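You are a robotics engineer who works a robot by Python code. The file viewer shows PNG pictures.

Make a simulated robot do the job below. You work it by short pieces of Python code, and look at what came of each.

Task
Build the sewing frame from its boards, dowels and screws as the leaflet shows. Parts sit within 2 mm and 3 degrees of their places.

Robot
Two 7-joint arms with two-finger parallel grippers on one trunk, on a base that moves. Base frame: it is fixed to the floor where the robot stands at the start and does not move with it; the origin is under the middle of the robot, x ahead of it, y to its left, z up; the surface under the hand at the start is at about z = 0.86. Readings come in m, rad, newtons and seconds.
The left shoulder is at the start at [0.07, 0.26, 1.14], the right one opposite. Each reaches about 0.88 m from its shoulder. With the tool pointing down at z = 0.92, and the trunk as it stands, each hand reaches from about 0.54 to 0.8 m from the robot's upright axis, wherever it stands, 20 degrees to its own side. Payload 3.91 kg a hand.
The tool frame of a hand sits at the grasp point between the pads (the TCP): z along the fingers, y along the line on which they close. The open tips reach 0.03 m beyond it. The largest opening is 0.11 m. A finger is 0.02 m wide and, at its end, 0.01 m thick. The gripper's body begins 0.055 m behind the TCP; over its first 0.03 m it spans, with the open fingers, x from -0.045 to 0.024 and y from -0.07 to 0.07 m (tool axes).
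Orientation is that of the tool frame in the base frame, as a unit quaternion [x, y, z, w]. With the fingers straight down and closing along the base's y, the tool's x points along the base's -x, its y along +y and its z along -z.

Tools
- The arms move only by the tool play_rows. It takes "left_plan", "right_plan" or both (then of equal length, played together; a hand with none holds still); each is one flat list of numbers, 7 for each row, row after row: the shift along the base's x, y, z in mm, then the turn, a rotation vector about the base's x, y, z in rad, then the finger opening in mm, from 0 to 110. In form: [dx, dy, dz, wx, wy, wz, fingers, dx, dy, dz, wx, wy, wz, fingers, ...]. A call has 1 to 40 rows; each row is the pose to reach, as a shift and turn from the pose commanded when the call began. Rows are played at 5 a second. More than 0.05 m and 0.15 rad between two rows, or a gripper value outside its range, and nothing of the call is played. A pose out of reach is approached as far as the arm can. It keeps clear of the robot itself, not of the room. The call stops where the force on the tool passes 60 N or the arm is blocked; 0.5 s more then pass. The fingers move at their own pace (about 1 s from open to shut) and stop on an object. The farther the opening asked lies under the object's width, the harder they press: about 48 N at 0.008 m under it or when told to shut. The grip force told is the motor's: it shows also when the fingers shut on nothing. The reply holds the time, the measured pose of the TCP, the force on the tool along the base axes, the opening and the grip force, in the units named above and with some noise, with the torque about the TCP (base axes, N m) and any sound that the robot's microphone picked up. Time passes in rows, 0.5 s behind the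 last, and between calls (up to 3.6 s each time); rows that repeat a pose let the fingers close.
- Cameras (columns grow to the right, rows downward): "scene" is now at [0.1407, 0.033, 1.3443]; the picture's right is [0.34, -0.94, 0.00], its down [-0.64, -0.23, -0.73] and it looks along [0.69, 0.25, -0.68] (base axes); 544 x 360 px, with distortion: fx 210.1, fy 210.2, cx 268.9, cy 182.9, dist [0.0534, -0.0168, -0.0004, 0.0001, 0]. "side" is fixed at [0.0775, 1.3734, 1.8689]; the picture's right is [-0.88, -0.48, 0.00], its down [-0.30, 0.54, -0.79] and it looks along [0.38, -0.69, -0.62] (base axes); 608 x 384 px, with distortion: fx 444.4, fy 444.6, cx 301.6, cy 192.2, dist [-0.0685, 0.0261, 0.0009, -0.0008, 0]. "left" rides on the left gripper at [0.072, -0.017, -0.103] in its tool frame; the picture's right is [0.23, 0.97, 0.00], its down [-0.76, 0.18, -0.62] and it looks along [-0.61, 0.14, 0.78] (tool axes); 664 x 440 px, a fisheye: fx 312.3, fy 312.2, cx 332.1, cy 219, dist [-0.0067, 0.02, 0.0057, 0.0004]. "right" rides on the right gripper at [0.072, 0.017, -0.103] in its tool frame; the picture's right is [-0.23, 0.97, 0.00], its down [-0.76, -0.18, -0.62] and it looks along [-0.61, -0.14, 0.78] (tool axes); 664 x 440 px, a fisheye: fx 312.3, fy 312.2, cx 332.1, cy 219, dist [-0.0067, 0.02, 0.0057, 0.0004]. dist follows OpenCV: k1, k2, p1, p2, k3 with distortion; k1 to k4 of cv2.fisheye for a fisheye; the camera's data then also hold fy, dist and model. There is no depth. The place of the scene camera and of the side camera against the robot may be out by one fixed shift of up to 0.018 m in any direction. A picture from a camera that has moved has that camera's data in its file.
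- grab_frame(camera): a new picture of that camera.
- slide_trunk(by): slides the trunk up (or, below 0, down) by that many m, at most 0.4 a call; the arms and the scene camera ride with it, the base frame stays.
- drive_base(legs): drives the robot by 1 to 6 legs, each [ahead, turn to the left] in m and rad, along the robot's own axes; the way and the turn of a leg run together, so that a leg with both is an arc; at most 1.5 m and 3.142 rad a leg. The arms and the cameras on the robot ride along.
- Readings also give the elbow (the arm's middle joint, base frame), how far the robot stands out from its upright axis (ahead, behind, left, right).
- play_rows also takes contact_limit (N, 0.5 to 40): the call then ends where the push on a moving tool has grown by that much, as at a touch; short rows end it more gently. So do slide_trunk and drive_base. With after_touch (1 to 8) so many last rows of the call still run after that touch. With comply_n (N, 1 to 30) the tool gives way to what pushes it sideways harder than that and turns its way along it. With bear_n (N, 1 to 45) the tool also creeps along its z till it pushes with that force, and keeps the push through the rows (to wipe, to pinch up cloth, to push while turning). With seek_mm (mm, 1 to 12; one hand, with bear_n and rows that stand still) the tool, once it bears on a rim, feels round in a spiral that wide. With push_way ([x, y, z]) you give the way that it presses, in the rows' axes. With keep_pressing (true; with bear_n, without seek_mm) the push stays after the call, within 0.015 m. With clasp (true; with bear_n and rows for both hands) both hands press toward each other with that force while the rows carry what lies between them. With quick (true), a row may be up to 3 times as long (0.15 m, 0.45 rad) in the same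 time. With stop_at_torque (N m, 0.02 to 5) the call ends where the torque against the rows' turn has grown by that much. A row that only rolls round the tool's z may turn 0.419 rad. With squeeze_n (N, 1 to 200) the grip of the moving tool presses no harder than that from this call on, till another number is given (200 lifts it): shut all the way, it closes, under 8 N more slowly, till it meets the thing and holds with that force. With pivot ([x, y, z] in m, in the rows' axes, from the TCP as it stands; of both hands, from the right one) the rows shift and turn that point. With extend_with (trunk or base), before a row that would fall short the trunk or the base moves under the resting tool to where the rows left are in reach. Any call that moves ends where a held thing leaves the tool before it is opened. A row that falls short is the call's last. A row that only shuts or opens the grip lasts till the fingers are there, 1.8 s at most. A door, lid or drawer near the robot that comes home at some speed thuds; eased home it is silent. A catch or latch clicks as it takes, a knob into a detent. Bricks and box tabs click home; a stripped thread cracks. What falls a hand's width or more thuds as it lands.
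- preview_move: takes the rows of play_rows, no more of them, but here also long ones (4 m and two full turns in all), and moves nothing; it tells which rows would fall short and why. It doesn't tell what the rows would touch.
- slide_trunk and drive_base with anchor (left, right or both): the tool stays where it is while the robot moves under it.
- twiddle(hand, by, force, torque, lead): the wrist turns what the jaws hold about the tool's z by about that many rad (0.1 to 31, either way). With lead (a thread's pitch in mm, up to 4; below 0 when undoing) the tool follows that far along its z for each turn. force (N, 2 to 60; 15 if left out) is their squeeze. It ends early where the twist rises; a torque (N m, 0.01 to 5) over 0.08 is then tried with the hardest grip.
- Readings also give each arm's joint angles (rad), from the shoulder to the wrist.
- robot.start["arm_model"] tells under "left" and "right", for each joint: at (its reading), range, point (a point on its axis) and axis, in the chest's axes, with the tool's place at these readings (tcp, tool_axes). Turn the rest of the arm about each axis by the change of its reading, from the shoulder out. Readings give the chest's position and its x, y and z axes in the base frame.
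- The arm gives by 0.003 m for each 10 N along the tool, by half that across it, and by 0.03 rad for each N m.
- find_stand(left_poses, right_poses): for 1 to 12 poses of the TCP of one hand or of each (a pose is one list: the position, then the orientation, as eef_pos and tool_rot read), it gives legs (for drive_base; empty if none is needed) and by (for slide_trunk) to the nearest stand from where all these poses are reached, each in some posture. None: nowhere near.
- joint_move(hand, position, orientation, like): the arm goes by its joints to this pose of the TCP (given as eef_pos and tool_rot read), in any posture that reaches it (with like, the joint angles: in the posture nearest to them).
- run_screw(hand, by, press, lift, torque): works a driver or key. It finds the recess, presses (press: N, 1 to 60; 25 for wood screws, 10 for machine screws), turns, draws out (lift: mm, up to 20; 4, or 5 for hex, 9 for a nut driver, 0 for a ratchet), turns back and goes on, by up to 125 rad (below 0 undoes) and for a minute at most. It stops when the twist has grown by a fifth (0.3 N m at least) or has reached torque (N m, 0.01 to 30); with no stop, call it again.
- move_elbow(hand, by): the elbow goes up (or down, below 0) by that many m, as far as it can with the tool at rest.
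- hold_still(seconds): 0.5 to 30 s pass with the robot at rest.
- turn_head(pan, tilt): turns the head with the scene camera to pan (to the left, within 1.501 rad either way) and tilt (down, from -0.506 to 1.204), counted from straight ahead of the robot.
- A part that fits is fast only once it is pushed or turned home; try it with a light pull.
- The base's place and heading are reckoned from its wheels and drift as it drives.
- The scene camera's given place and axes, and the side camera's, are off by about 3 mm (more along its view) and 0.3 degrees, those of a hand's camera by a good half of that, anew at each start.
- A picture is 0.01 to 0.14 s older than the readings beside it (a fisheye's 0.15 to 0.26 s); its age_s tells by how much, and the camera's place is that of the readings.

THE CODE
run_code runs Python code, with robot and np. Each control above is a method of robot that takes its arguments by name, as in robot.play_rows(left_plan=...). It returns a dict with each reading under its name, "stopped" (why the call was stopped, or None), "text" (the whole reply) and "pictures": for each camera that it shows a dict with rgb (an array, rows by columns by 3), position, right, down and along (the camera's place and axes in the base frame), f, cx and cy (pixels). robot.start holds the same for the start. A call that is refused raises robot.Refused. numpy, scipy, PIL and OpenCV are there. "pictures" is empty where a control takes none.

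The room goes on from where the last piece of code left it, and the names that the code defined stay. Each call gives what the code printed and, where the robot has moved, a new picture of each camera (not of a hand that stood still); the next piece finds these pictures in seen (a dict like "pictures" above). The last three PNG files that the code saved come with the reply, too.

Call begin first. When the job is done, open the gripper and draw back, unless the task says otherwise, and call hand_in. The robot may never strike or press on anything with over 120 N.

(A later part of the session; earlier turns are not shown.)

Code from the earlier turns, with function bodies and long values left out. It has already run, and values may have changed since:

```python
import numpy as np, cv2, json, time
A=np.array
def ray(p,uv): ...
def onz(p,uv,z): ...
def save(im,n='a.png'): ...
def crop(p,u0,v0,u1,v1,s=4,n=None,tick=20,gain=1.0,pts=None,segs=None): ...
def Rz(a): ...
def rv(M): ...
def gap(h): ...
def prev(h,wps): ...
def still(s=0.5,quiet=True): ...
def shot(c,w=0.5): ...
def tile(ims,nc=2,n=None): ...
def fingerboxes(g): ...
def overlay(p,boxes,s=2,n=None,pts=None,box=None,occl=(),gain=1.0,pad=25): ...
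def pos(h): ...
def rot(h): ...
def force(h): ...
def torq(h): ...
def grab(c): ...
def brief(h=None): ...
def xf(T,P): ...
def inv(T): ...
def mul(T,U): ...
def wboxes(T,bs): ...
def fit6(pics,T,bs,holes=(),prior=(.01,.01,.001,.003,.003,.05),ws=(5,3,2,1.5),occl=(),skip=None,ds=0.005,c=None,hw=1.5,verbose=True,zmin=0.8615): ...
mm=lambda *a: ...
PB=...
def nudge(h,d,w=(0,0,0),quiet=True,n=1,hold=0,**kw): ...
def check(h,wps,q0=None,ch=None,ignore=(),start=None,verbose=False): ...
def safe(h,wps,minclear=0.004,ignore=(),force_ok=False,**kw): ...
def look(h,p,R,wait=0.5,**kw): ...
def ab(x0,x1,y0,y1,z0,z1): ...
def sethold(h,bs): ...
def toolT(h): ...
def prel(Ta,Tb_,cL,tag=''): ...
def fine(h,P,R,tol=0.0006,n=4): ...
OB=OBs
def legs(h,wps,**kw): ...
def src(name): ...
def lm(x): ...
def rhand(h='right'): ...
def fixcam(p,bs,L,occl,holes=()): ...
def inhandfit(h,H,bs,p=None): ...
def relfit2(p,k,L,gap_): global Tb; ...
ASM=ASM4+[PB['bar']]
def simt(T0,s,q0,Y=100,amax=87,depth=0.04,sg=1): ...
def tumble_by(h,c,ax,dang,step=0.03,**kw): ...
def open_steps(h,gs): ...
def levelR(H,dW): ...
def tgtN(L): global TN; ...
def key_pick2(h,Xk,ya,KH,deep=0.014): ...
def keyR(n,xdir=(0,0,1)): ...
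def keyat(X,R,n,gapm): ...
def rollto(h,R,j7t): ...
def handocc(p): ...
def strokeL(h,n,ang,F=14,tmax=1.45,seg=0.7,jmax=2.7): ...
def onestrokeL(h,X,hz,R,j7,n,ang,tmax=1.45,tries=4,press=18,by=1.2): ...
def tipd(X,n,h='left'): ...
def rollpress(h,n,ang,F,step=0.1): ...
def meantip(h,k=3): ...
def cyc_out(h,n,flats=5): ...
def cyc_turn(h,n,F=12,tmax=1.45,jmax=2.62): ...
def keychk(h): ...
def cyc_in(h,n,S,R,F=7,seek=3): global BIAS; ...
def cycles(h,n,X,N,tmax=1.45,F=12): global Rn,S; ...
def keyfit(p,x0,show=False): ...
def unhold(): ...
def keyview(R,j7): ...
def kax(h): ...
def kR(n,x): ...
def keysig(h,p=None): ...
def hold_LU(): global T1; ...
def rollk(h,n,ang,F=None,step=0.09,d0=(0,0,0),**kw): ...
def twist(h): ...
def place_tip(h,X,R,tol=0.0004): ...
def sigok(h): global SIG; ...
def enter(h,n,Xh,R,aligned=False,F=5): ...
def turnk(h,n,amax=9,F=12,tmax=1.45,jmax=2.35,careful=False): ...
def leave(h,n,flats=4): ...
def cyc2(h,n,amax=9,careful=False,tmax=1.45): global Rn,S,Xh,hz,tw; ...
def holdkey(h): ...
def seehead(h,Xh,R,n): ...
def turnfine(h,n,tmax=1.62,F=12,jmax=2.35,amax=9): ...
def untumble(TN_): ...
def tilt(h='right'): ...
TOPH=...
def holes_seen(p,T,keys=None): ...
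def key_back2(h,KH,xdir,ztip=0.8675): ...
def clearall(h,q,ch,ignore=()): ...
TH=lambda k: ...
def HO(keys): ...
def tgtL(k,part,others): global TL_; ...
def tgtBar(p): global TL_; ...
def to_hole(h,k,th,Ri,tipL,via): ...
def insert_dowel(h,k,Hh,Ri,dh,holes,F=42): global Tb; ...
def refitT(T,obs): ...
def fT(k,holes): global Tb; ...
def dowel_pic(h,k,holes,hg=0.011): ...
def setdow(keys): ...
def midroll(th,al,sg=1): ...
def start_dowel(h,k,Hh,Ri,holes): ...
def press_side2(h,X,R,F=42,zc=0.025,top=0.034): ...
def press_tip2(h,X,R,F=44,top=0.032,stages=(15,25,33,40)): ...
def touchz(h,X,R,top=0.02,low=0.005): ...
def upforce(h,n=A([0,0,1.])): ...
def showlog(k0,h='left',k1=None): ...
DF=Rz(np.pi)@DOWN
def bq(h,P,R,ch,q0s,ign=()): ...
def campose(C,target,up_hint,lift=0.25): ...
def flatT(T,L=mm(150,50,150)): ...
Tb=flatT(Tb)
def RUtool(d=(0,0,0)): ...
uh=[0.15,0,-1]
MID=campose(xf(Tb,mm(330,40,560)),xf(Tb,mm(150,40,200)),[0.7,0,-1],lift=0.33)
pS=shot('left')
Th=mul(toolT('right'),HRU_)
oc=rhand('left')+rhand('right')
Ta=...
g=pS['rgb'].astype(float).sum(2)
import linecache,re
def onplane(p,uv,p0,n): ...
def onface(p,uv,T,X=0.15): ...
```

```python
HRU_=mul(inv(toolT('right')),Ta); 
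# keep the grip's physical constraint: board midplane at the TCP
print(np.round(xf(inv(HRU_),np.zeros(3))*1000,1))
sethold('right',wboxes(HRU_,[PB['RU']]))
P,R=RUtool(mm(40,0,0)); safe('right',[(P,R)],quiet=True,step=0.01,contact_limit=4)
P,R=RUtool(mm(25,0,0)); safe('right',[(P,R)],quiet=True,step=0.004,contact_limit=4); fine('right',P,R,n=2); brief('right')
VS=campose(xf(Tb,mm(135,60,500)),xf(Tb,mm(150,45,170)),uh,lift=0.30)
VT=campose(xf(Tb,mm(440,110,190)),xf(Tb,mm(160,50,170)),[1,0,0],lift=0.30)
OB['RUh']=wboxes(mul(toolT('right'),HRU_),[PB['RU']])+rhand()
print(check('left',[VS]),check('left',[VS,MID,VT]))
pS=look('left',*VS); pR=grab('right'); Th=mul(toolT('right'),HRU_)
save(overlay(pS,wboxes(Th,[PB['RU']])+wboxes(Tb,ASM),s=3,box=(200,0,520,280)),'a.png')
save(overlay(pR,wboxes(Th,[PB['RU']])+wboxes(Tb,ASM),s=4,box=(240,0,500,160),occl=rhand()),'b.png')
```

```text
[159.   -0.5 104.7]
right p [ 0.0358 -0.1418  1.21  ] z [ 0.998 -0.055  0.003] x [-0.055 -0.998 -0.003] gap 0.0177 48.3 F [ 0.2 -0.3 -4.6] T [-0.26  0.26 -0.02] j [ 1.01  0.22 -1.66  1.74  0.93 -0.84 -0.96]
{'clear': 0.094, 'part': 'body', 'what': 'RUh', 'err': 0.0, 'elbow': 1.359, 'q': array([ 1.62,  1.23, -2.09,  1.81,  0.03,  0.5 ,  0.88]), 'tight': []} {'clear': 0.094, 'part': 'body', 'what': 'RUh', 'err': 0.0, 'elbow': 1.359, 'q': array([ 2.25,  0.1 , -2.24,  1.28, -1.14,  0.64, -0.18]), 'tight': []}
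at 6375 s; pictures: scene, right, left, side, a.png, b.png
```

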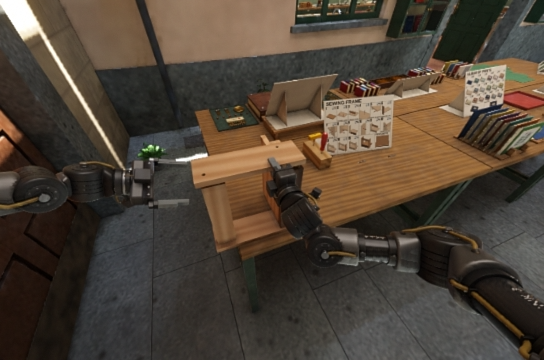

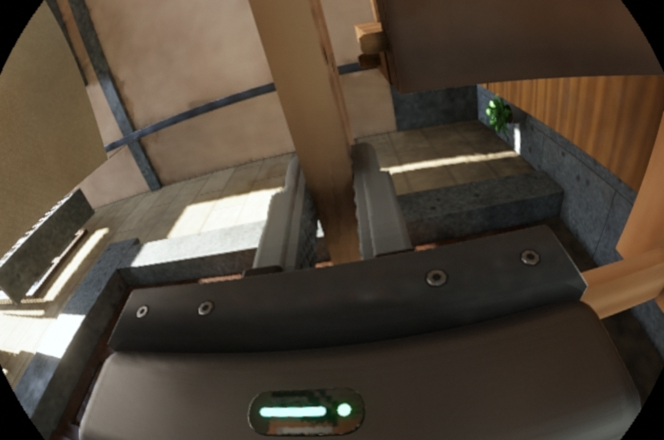

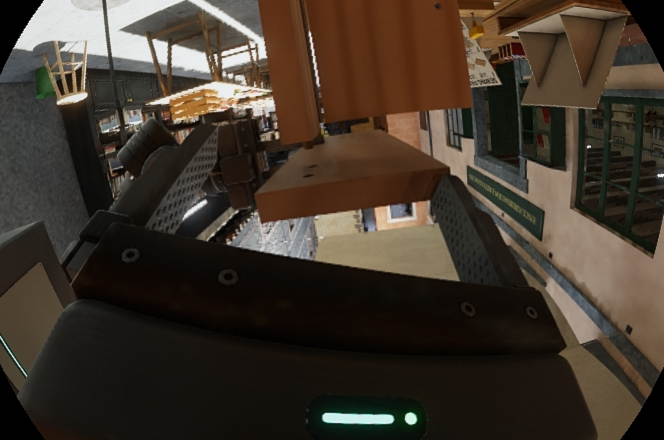

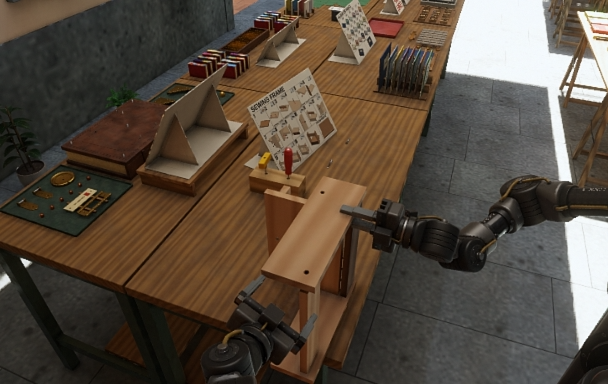

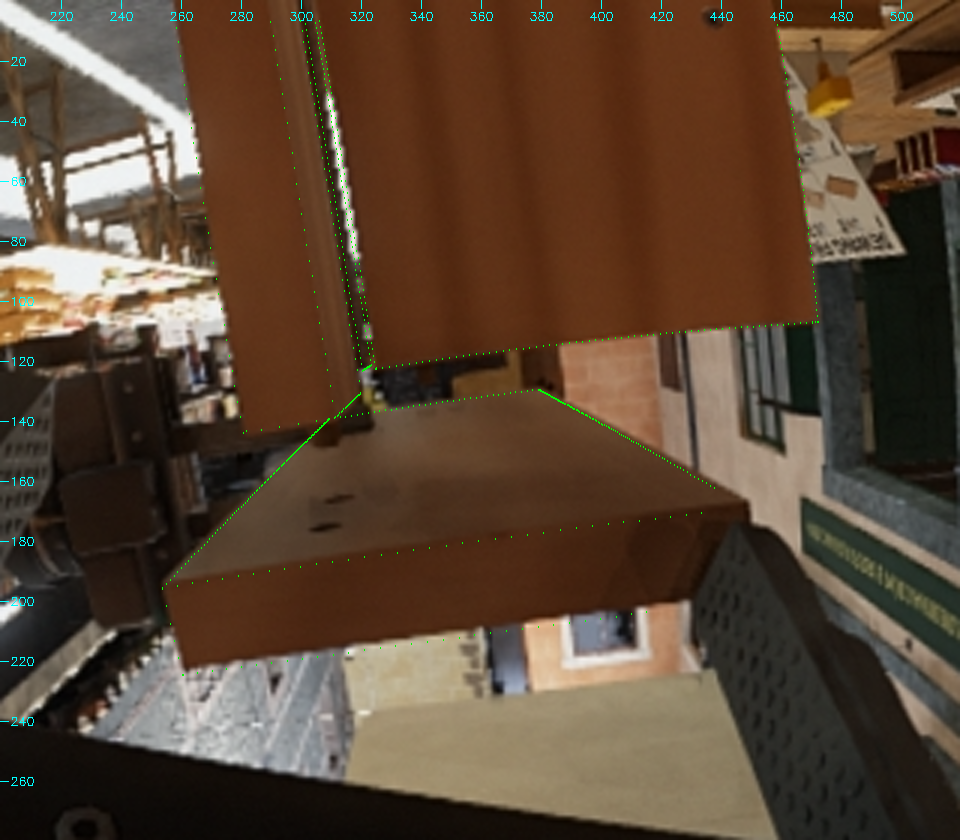

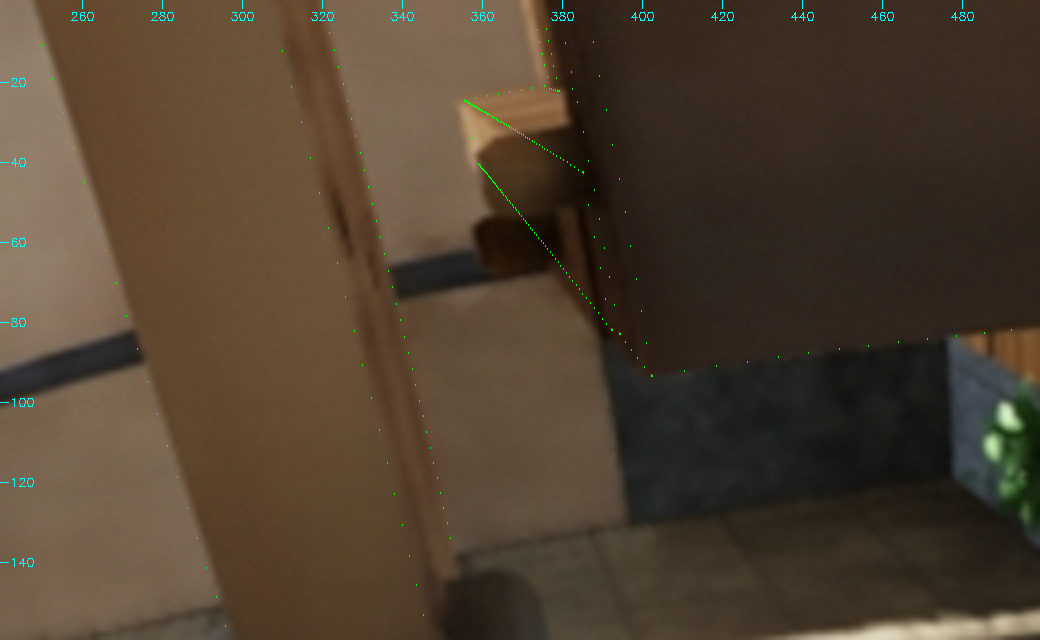

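```python
legs('left',[MID,VT]); pT=shot('left')
ASM3=[PB[k] for k in ('base','foot','LU','bar')]
Lc=mm(150,45,150)
def joint(pics,Th,verbose=True):
    oc=rhand('right')+wboxes(Th,[PB['RU']])+wboxes(Tb,[PB['dark']]); qs=[]
    for p in pics:
        lh=wboxes((p['tp'],p['tR']),fingerboxes(p['gap'])+[ab(-0.047,0.026,-0.072,0.072,-0.14,-0.053)])
        q=fixcam(p,ASM3,Lc,oc+lh); qs.append(q)
    lhs=sum([wboxes((q['tp'],q['tR']),fingerboxes(q['gap'])+[ab(-0.047,0.026,-0.072,0.072,-0.14,-0.053)]) for q in qs],[])
    Ta=fit6(qs,Th,[PB['RU']],c=xf(Th,Lc),prior=(.003,.003,.002,.01,.01,.02),occl=rhand('right')+wboxes(Tb,ASM)+lhs,ws=(5,3,2,1.5),ds=0.003)
    out={}
    for k,L in RUH.items(): out[k]=(xf(inv(Tb),xf(Ta,L))-TH(k))*1000
    print({k:np.round(v,1).tolist() for k,v in out.items()}); prel(Tb,Ta,Lc,'RU vs place')
    return Ta,qs,out
RUH={'ap1':mm(150,17,16),'ap2':mm(150,17,50.3),'base':mm(150,53.7,61),'bar':mm(150,28.6,267.8)}
Th=mul(toolT('right'),HRU_)
Ta,qs,out=joint([pS,pT],Th)
save(overlay(qs[1],wboxes(Ta,[PB['RU']])+wboxes(Tb,ASM),s=3,box=(130,0,540,280),occl=rhand()),'a.png')
for p_ in (pS,pT): joint([p_],Th)
```

```text
fit n [181] med 0.14 in 0.92 d [ 0.1 -1.1  0.8] [0.03 0.07 0.07]
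fit n [44] med 0.13 in 1.00 d [ 0.   0.  -0.9] [-0.3   0.03 -0.29]
fit n [266, 213] med 0.21 in 0.86 d [ 0.6 -0.6 -1.1] [-0.17  0.42  0.37]
{'ap1': [24.5, 0.7, 1.2], 'ap2': [24.5, 0.6, 1.1], 'base': [24.2, -0.1, -0.8], 'bar': [24.1, -0.2, -0.6]}
RU vs place off [ 0.23 -0.76 24.14] turn deg [-0.07  0.39  0.11]
fit n [181] med 0.14 in 0.92 d [ 0.1 -1.1  0.8] [0.03 0.07 0.07]
fit n [263] med 0.09 in 0.97 d [ 0.4  1.7 -1.7] [-0.11  0.05 -0.05]
{'ap1': [23.6, -0.5, 3.7], 'ap2': [23.5, -0.4, 3.6], 'base': [23.5, -0.9, 1.4], 'bar': [23.5, 0.5, 1.8]}
RU vs place off [ 0.1   1.54 23.52] turn deg [-0.01  0.02 -0.31]
fit n [44] med 0.13 in 1.00 d [ 0.   0.  -0.9] [-0.3   0.03 -0.29]
fit n [237] med 0.08 in 1.00 d [0.7 0.1 0.5] [0.09 0.08 0.4 ]
{'ap1': [25.3, 0.9, 1.8], 'ap2': [25.4, 0.7, 1.7], 'base': [25.4, 0.1, -0.2], 'bar': [26.1, -0.1, 0.1]}
RU vs place off [ 0.38 -0.11 25.71] turn deg [0.19 0.05 0.15]
at 6381 s; pictures: scene, left, side, a.png
```

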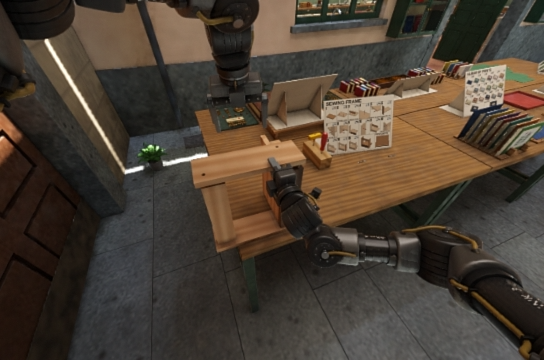

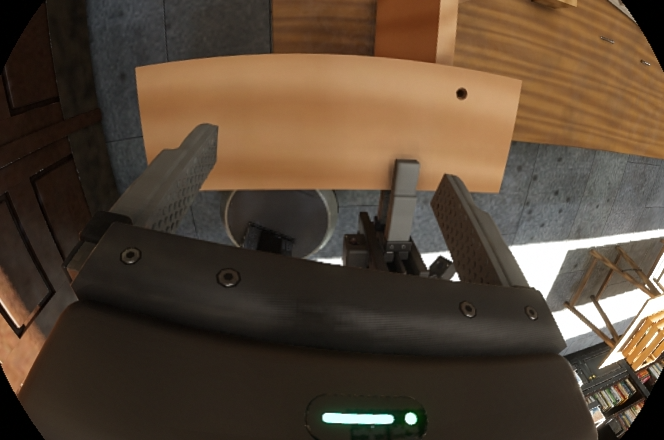

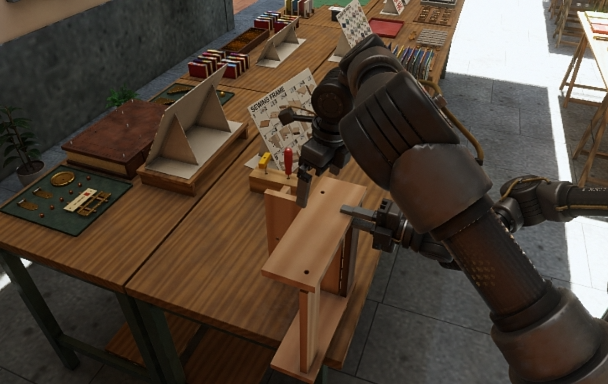

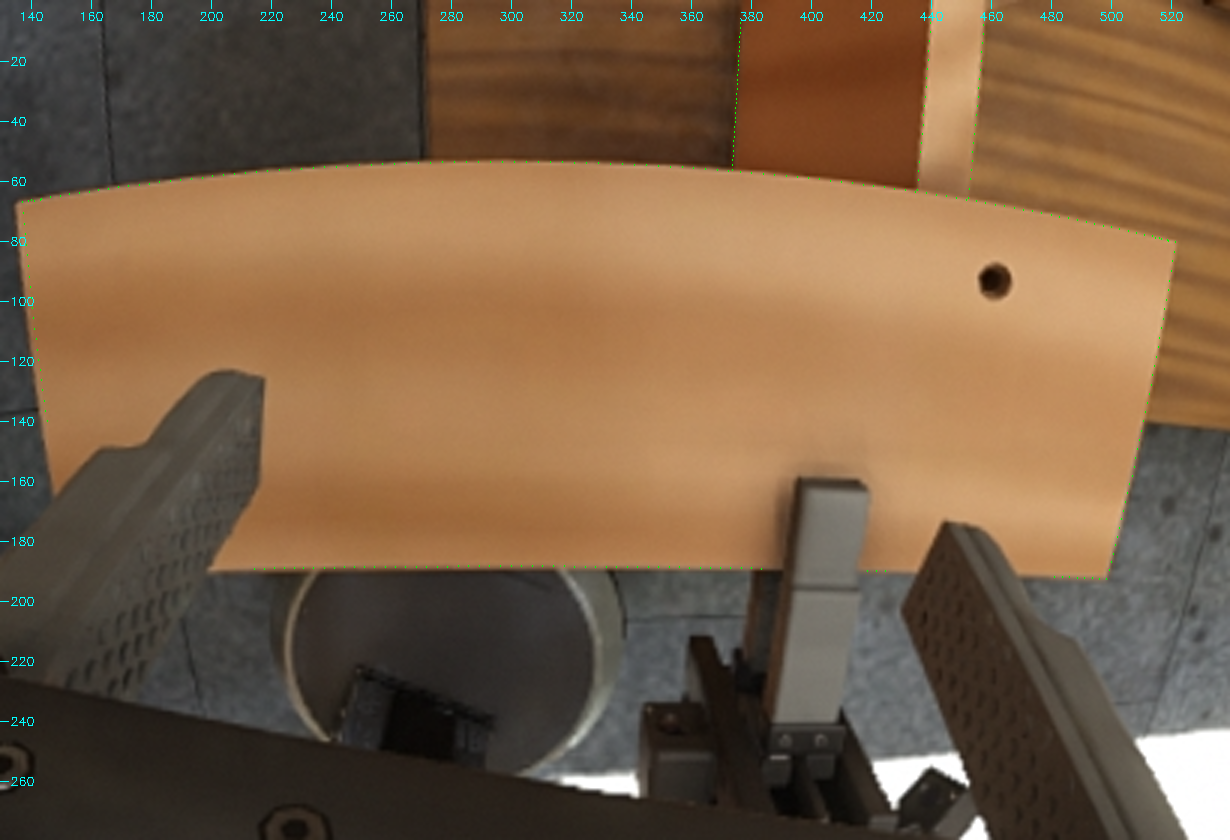

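```python
def onY(p,uv,Y): return xf(inv(Tb),onplane(p,A(uv,float),xf(Tb,A([0,Y/1000,0])),Tb[1][:,1]))*1000
pR=shot('right')
c=crop(pR,305,15,405,95,s=10,gain=1.8); save(c,'a.png')
for nm,uv,Y in (('hole ap2',(324.7,55.5),17),('dow ap2',(360,43),17),('hole base',(332,66.5),54),('dow base',(358.5,60.5),54)): print(nm,np.round(onY(pR,uv,Y),1))
```

```text
hole ap2 [175.1  17.   50.5]
dow ap2 [161.1  17.   48.6]
hole base [175.2  54.   61.5]
dow base [161.8  54.   61.2]
at 6382 s; pictures: scene, side, a.png
```

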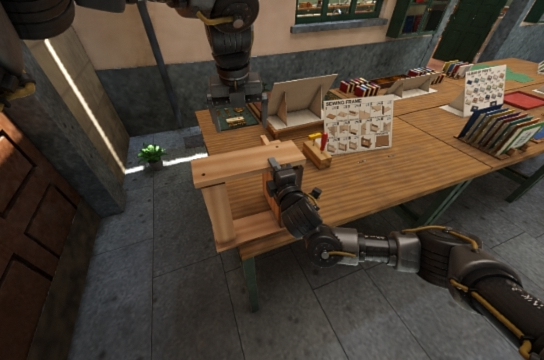

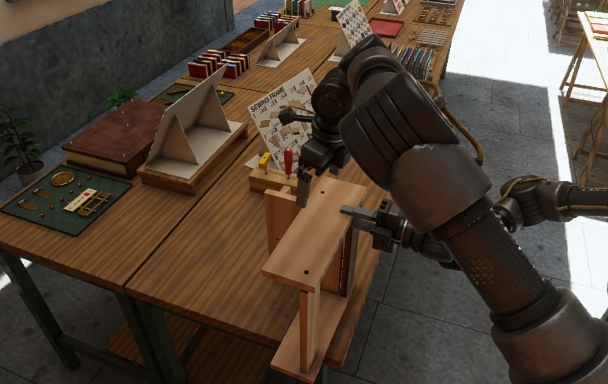

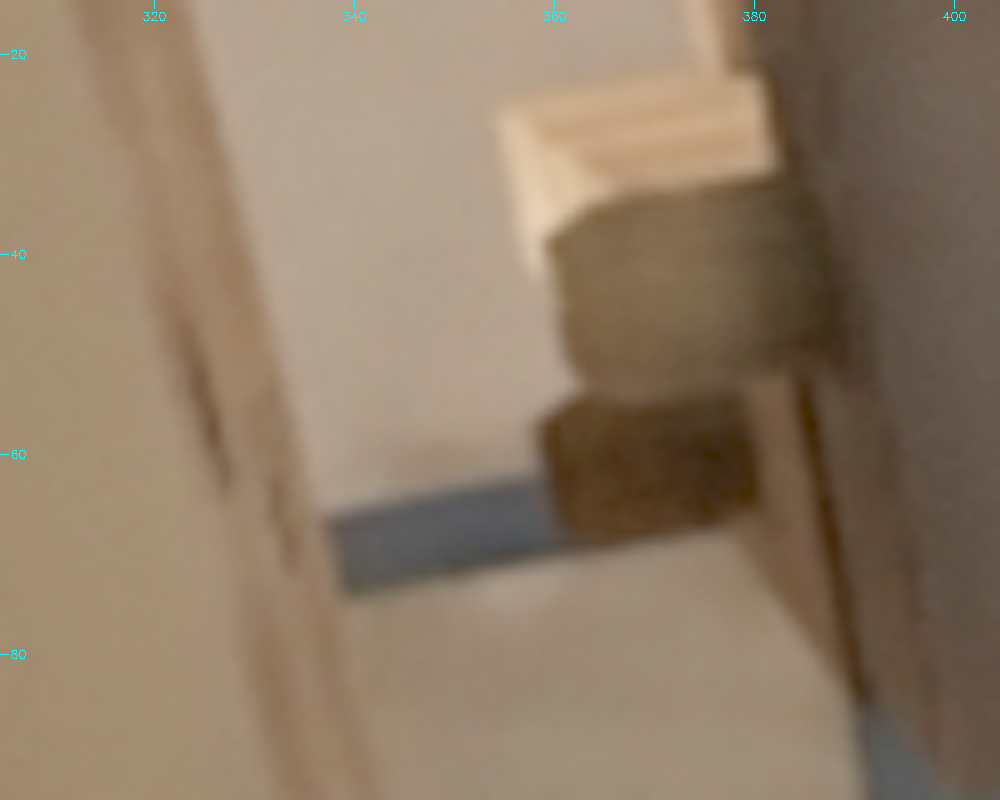

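```python
VS2=campose(xf(Tb,mm(156,50,490)),xf(Tb,mm(150,45,170)),uh,lift=0.30)
legs('left',[MID,VS2]); 
still(1.0); F0=A(force('right')); T0_=A(torq('right')); P0=pos('right'); print(F0,T0_,P0)
nudge('right',[0,-0.0002,-0.010],n=5); still(0.5); print(np.round((pos('right')-P0)*1000,1),np.round(force('right')-F0,1))
r=nudge('right',[0,0,-0.008],n=16,contact_limit=3.5); print(r['stopped'])
still(1.0); print(np.round((pos('right')-P0)*1000,1),np.round(force('right')-F0,1),np.round(torq('right')-T0_,2))
def gapviews():
    pS=grab('left'); pR=grab('right')
    save(tile([np.rot90(crop(pS,250,90,470,200,s=5,gain=2.2),2),crop(pR,305,0,405,100,s=5,gain=1.8)],2),'a.png'); return pS,pR
pS,pR=gapviews()
```

```text
[ 0.1674 -0.0358 -4.69  ] [-0.2553  0.2751 -0.01  ] [ 0.0355 -0.1415  1.2099]
[-0.7 -0.1 -9.3] [0.2 0.3 0.2]
stopped in row 13 (right hand): the force on the tool changed by as much as was asked; the commanded pose now lies on the row's line, as far along as the tool got
[  0.5  -1.1 -14.3] [-0.2  0.1  0. ] [-0.03  0.01 -0.03]
at 6395 s; pictures: scene, right, left, side
```

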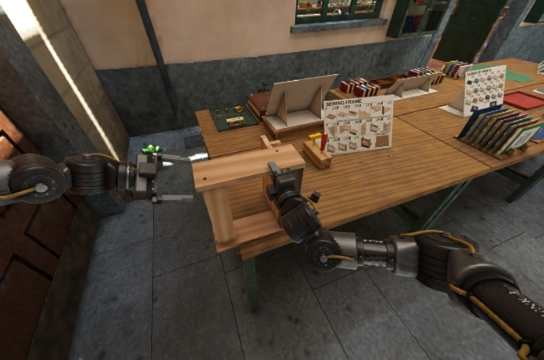

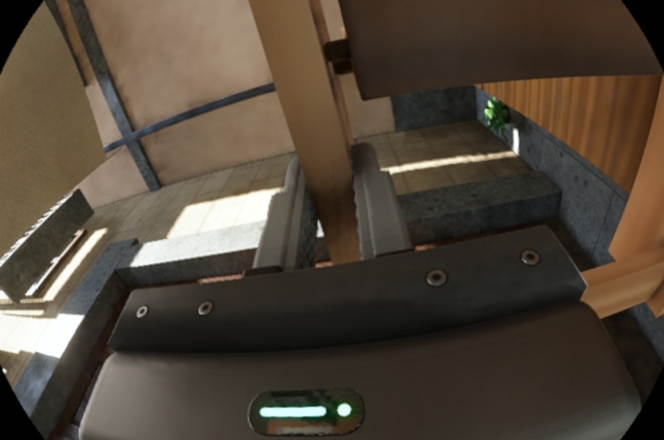

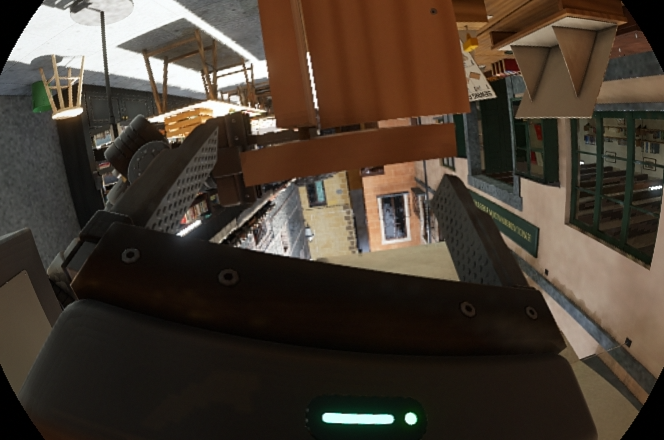

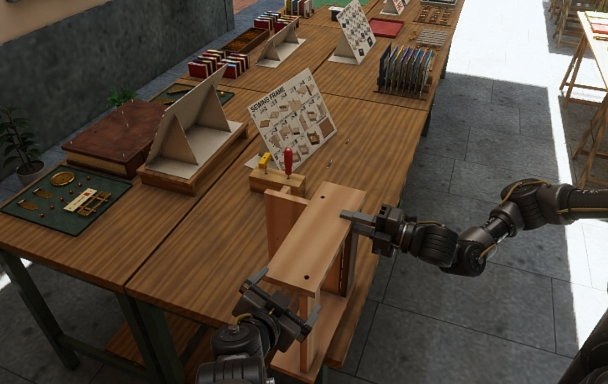

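```python
def st(tag=''):
    ps_=[];fs=[];ts=[]
    for i in range(2): still(0.5); ps_.append(pos('right')); fs.append(A(force('right'))); ts.append(A(torq('right')))
    f=np.mean(fs,0)-F0; print(tag,np.round((np.mean(ps_,0)-P0)*1000,1),np.round(f,1),np.round(np.mean(ts,0)-T0_,2),np.round(np.rad2deg(rv(rot('right')@R0_.T)),2)); return f
R0_=rot('right')
for i in range(6):
    nudge('right',[0,0,-0.001],n=2); f=st(i)
    if f[2]>14 or np.hypot(*f[:2])>5: break
pS=grab('left'); pR=grab('right')
tile([np.rot90(crop(pS,235,90,470,200,s=4,gain=2.2),2),crop(pR,305,0,405,100,s=5,gain=1.8)],2,'b.png')
```

```text
0 [  0.2   0.1 -14.6] [-0.  -0.8  0.7] [ 0.02 -0.01 -0.01] [0.18 0.04 0.06]
1 [  0.1  -0.  -15. ] [ 0.  -1.3  1.8] [ 0.01 -0.06  0.01] [ 0.04 -0.18  0.17]
2 [ -0.3  -2.1 -16.7] [ 0.8 -2.   5.7] [-0.04 -0.16  0.06] [-0.07 -0.17  0.06]
3 [ -0.4  -2.8 -17.1] [ 0.5 -3.4  8.4] [-0.04 -0.12  0.02] [ 0.04 -0.29  0.06]
4 [ -0.4  -2.8 -17.2] [ 0.7 -3.1 10.4] [-0.07 -0.15  0.  ] [-0.09 -0.4   0.06]
5 [ -0.5  -2.9 -17.5] [ 0.8 -3.2 11.7] [-0.03 -0.13  0.05] [-0.04 -0.57  0.11]
at 6404 s; pictures: scene, side, b.png
```

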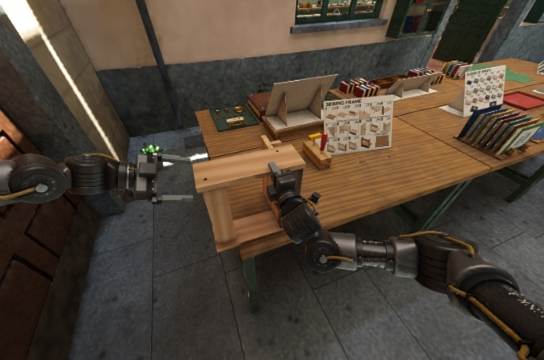

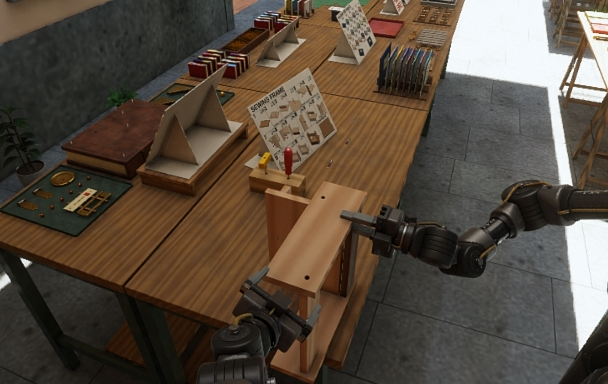

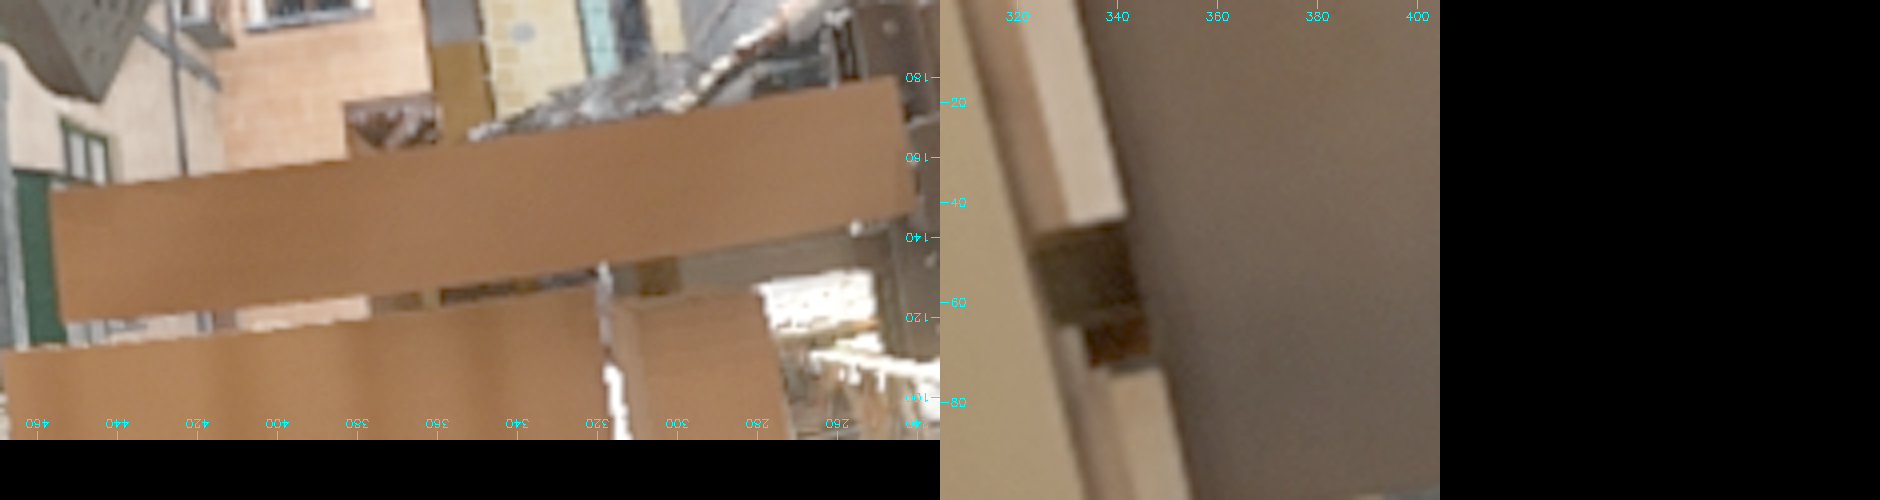

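```python
nudge('right',[0,-0.0015,0],n=3); f=st('lat')
for i in range(9):
    lat=np.clip(A([f[0],f[1],0])*0.0003,-0.0008,0.0008)
    w=rv(R0_@rot('right').T)*0.7; w[2]=0
    r=nudge('right',lat+A([0,0,-0.0015]),np.clip(w,-0.006,0.006),n=3); f=st(i)
    if f[2]>34 or np.hypot(*f[:2])>7 or r['stopped']: break
pS=grab('left'); pR=grab('right')
tile([np.rot90(crop(pS,235,90,470,200,s=4,gain=2.2),2),crop(pR,305,0,405,100,s=5,gain=1.8)],2,'b.png');
```

```text
lat [ -0.5  -2.9 -17.4] [ 1.5 -1.5 10.1] [-0.04 -0.15 -0.04] [ 0.03 -0.4  -0.06]
0 [  0.5  -0.9 -16.1] [ 0.2 -1.4 13.7] [-0.11 -0.15 -0.02] [-0.03 -0.46 -0.  ]
1 [  0.5  -0.9 -16.2] [ 1.1  0.2 14.5] [ 0.01 -0.31 -0.03] [ 0.11 -0.12  0.  ]
2 [  0.5  -0.9 -16.5] [-0.3  0.5 18.7] [-0.03 -0.34 -0.04] [-0.14 -0.33 -0.  ]
3 [  0.6  -1.1 -18.2] [-0.3  0.2 20.2] [-0.06 -0.32 -0.01] [-0.14 -0.33 -0.  ]
4 [  0.5  -1.1 -18.5] [ 1.7 -0.3 22.2] [-0.08 -0.3  -0.04] [-0.09 -0.4   0.06]
5 [  0.6  -1.1 -18.7] [ 0.2 -0.2 25.1] [-0.18 -0.49 -0.  ] [-0.02 -0.23 -0.  ]
6 [  0.3  -1.2 -18.4] [ 0.3 -0.4 27.6] [-0.2 -0.5  0. ] [ 0.04 -0.18 -0.06]
7 [  0.3  -1.2 -18.8] [ 1.1 -0.6 31.4] [-0.23 -0.43 -0.05] [-0.03 -0.34 -0.12]
8 [ -0.   -1.4 -19.6] [-0.7 -0.3 32.2] [-0.34 -0.58 -0.06] [ 0.11 -0.12  0.  ]
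at 6422 s; pictures: scene, side, b.png
```

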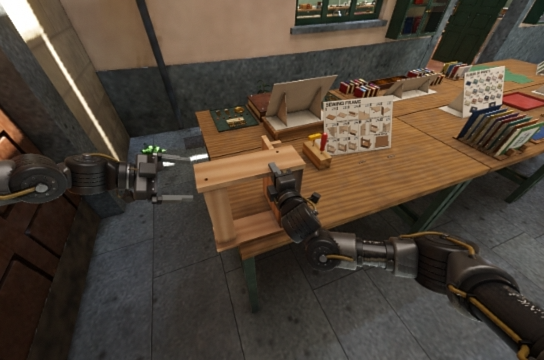

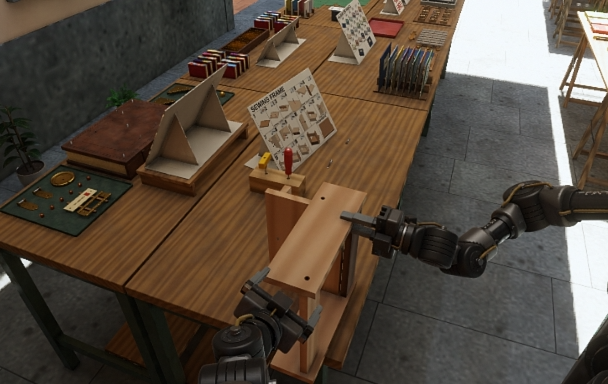

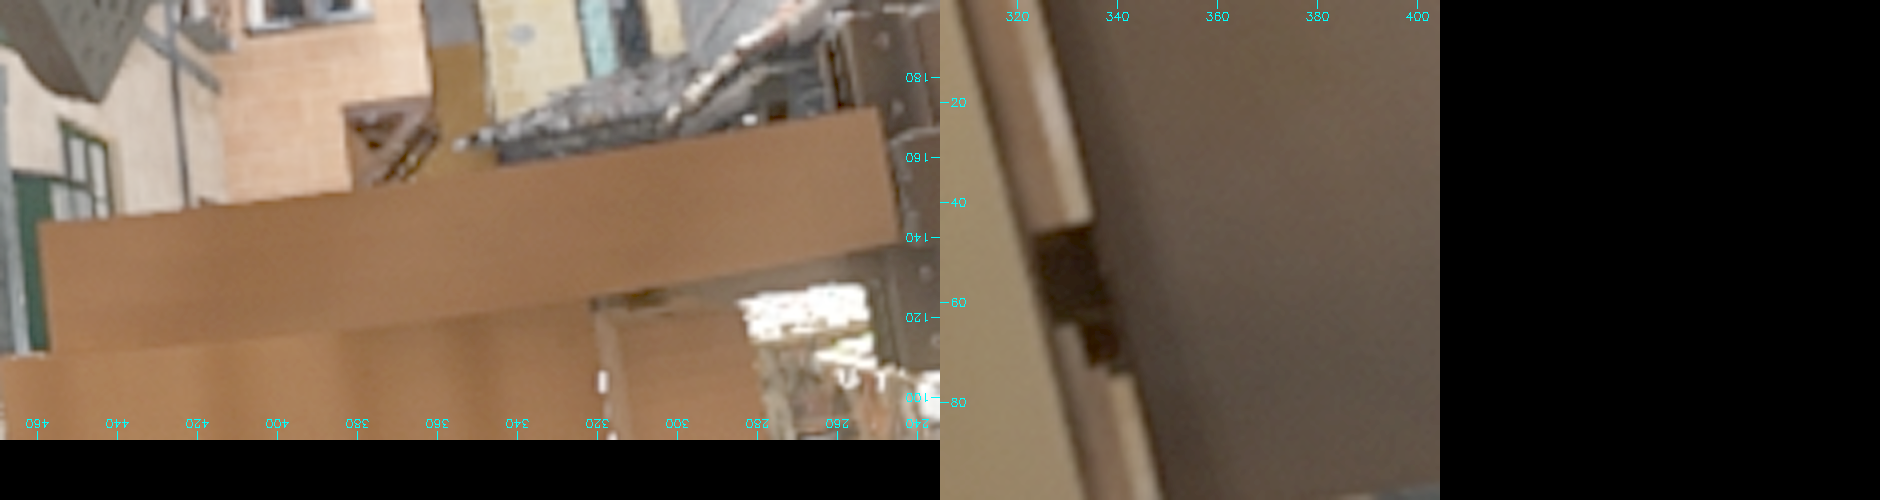

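```python
for i in range(12):
    lat=np.clip(A([f[0],f[1],0])*0.0002,-0.0005,0.0005)
    w=rv(R0_@rot('right').T)*0.7; w[2]=0; w[0]+=0.002
    r=nudge('right',lat+A([0,0,-0.0015]),np.clip(w,-0.006,0.006),n=3); f=st(i)
    if f[2]>50 or np.hypot(*f[:2])>7 or r['stopped']: break
pS=grab('left'); pR=grab('right')
tile([np.rot90(crop(pS,235,90,470,200,s=4,gain=2.2),2),crop(pR,305,0,405,100,s=5,gain=1.8)],2,'b.png'); print(gap('right'))
```

```text
0 [ -0.   -1.4 -19.8] [-0.5 -0.5 34.6] [-0.32 -0.55 -0.09] [ 0.11 -0.12  0.  ]
1 [ -0.   -1.4 -20. ] [-0.4 -1.1 36.5] [-0.37 -0.52 -0.06] [ 0.11 -0.12  0.  ]
2 [  0.2  -0.7 -20.9] [ 0.  -1.1 40.4] [-0.33 -0.46 -0.07] [ 0.09 -0.35 -0.  ]
3 [  0.2  -0.7 -21.1] [ 2.  -1.8 41.9] [-0.48 -0.64 -0.03] [ 0.21 -0.25  0.  ]
4 [  0.3  -0.7 -21.2] [ 1.1 -0.3 44.2] [-0.44 -0.66 -0.09] [ 0.21 -0.25  0.  ]
5 [ -0.3  -2.2 -21.2] [ 1.7 -0.1 47.3] [-0.28 -0.71 -0.08] [ 0.1  -0.24  0.11]
6 [ -0.3  -2.2 -21.4] [ 1.2 -1.1 49.9] [-0.28 -0.64 -0.14] [ 0.1  -0.24  0.11]
7 [ -0.2  -2.2 -21.6] [ 0.   0.2 50.4] [-0.42 -0.81 -0.11] [ 0.05 -0.06  0.06]
0.0177
at 6436 s; pictures: scene, side, b.png
```

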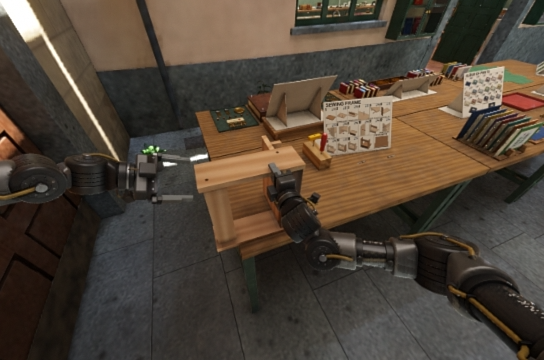

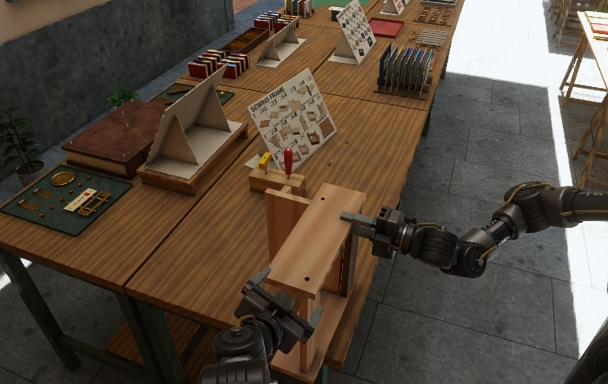

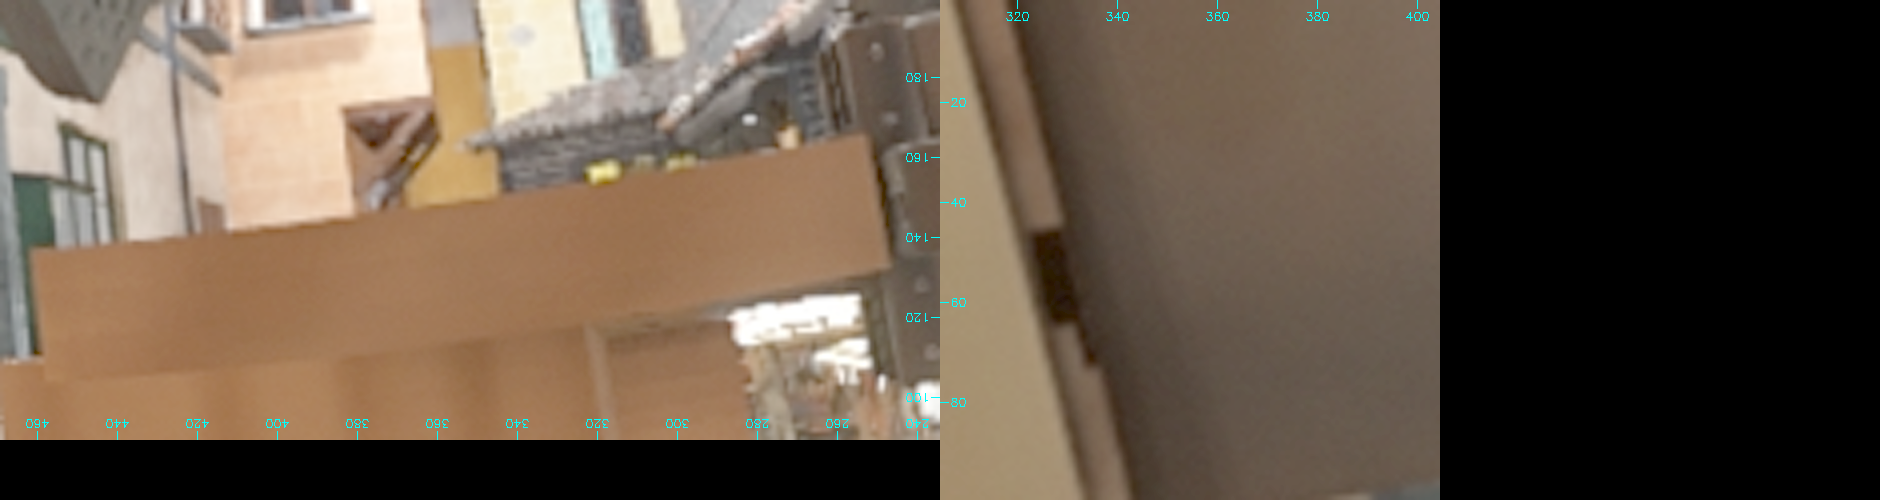

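```python
def unl(to=3):
    f=st('u')
    for i in range(12):
        if f[2]<to+2: break
        w=rv(R0_@rot('right').T); w[2]=0
        dT_=A(torq('right'))-T0_
        k=min(0.005,(f[2]-to)/2200); fr=k*2200/max(f[2],1)
        nudge('right',A([f[0]*0.0002,f[1]*0.0002,k]),np.clip(A([dT_[0],dT_[1],0])*0.03*fr,-0.008,0.008),n=5); f=st('u')
    return f
f=unl(5)
OB.pop('dow',None); OB['RU']=wboxes(Tb,[PB['RU']]); sethold('right',None); OB['RUh']=rhand()
for Z in (135,145,155):
  for yw in (0,-0.5,-1.0):
    Pp=xf(Tb,mm(168+30+5,32,Z)); Rp=Rz(yw)@DF
    c=check('left',[MID,(Pp+A([0,0.03,0.08]),Rp),(Pp,Rp)],ignore=('RU',)); print(Z,yw,c,prev('left',[MID,(Pp+A([0,0.03,0.08]),Rp),(Pp,Rp)])[:90])
```

```text
u [ -0.2  -2.2 -21.6] [-0.1  0.4 50.5] [-0.4  -0.83 -0.12] [ 0.05 -0.06  0.06]
u [ -0.2  -2.2 -21.5] [ 0.3  0.2 41.6] [-0.24 -0.89 -0.09] [0.06 0.05 0.17]
u [ -0.2  -2.2 -21.5] [-1.3  1.3 31.8] [-0.35 -0.83 -0.3 ] [ 0.08  0.28 -0.06]
u [ -0.2  -2.2 -21.5] [-0.9  1.1 23.5] [-0.02 -0.41  0.03] [0.02 0.23 0.  ]
u [ -0.1  -2.2 -21.4] [-2.2  2.7 11.1] [-0.06 -0.68 -0.05] [0.09 0.4  0.06]
u [ -0.1  -2.2 -21.4] [-1.4  1.2  7.5] [ 0.12 -0.5  -0.02] [0.09 0.4  0.06]
u [  0.1  -2.2 -21.3] [-2.   2.8  5.2] [ 0.22 -0.31  0.02] [0.1  0.51 0.17]
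135 0 {'clear': 0.046, 'part': 'body', 'what': 'RUh', 'err': 0.0, 'elbow': 1.418, 'q': array([ 1.98, -0.04, -2.26,  1.09, -1.11,  0.68,  0.04]), 'tight': []} every row is in reach
135 -0.5 {'clear': 0.039, 'part': 'body', 'what': 'RUh', 'err': 0.0, 'elbow': 1.418, 'q': array([ 2.  , -0.05, -2.32,  1.11, -1.05,  0.71, -0.41]), 'tight': []} every row is in reach
135 -1.0 {'clear': 0.026, 'part': 'body', 'what': 'RUh', 'err': 0.0, 'elbow': 1.418, 'q': array([ 2.03, -0.06, -2.38,  1.14, -0.96,  0.75, -0.85]), 'tight': []} every row is in reach
145 0 {'clear': 0.046, 'part': 'body', 'what': 'RUh', 'err': 0.0, 'elbow': 1.418, 'q': array([ 1.99, -0.  , -2.25,  1.14, -1.12,  0.66,  0.05]), 'tight': []} every row is in reach
145 -0.5 {'clear': 0.038, 'part': 'body', 'what': 'RUh', 'err': 0.0, 'elbow': 1.418, 'q': array([ 2.01, -0.01, -2.3 ,  1.16, -1.05,  0.69, -0.41]), 'tight': []} every row is in reach
145 -1.0 {'clear': 0.026, 'part': 'body', 'what': 'RUh', 'err': 0.0, 'elbow': 1.418, 'q': array([ 2.04, -0.03, -2.36,  1.18, -0.97,  0.72, -0.85]), 'tight': []} every row is in reach
155 0 {'clear': 0.046, 'part': 'body', 'what': 'RUh', 'err': 0.0, 'elbow': 1.418, 'q': array([ 2.  ,  0.03, -2.23,  1.18, -1.12,  0.63,  0.06]), 'tight': []} every row is in reach
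155 -0.5 {'clear': 0.038, 'part': 'body', 'what': 'RUh', 'err': 0.0, 'elbow': 1.418, 'q': array([ 2.02,  0.02, -2.28,  1.2 , -1.06,  0.66, -0.4 ]), 'tight': []} every row is in reach
155 -1.0 {'clear': 0.026, 'part': 'body', 'what': 'RUh', 'err': 0.0, 'elbow': 1.418, 'q': array([ 2.04,  0.  , -2.35,  1.22, -0.98,  0.69, -0.86]), 'tight': []} every row is in reach
at 6450 s; pictures: scene, left, side
```

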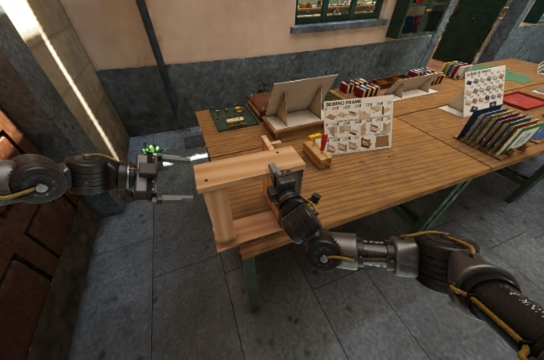

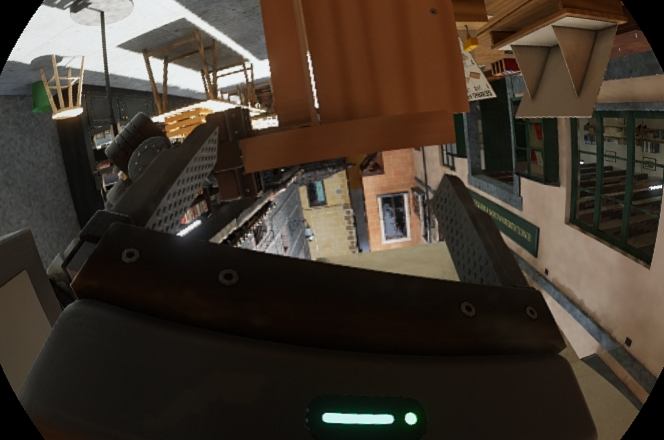

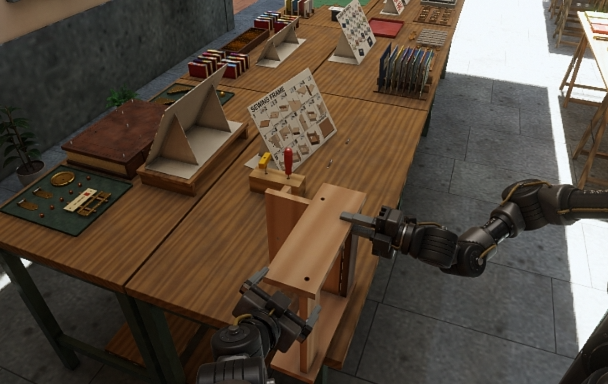

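```python
nudge('right',[-0.0005,0.0007,0],[0.004,-0.006,0],n=3); f=st('r')
Pp=xf(Tb,mm(168+30+8,34,140)); Rp=DF
legs('left',[MID,(Pp+A([0,0.03,0.08]),Rp)],g=20,ignore=('RU',))
safe('left',[(Pp+A([0,0,0.012]),Rp)],ignore=('RU',),quiet=True,step=0.01,contact_limit=4); still(1.0); FL0=A(force('left')); print(FL0)
r=nudge('left',[0,0,-0.024],n=24,contact_limit=2.5); print(r['stopped']); brief('left'); print(np.round(xf(inv(Tb),pos('left'))*1000,1)); f=st('r')
```

```text
r [ -0.1  -2.3 -21.4] [-0.2  2.2  5.4] [-0.06 -0.67 -0.15] [0.08 0.28 0.17]
[0.0529 0.1356 0.02  ]
stopped in row 20 (left hand): the force on the tool changed by as much as was asked; the commanded pose now lies on the row's line, as far along as the tool got
left p [ 0.073  -0.1089  1.2285] z [ 0.002 -0.002 -1.   ] x [ 1.    -0.002  0.002] gap 0.0196 0.2 F [ 0.2  0.5 -0.4] T [0.03 0.02 0.  ] j [ 1.98 -0.02 -2.25  1.1  -1.12  0.67  0.04]
STOPPED: stopped in row 20 (left hand): the force on the tool changed by as much as was asked; the commanded pose now lies on the row's line, as far along as the tool got
[202.6  35.1 139.1]
r [ -0.1  -2.5 -21.4] [-0.9  0.2  2. ] [-0.05 -0.38 -0.02] [0.02 0.23 0.11]
at 6467 s; pictures: scene, left, side
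```

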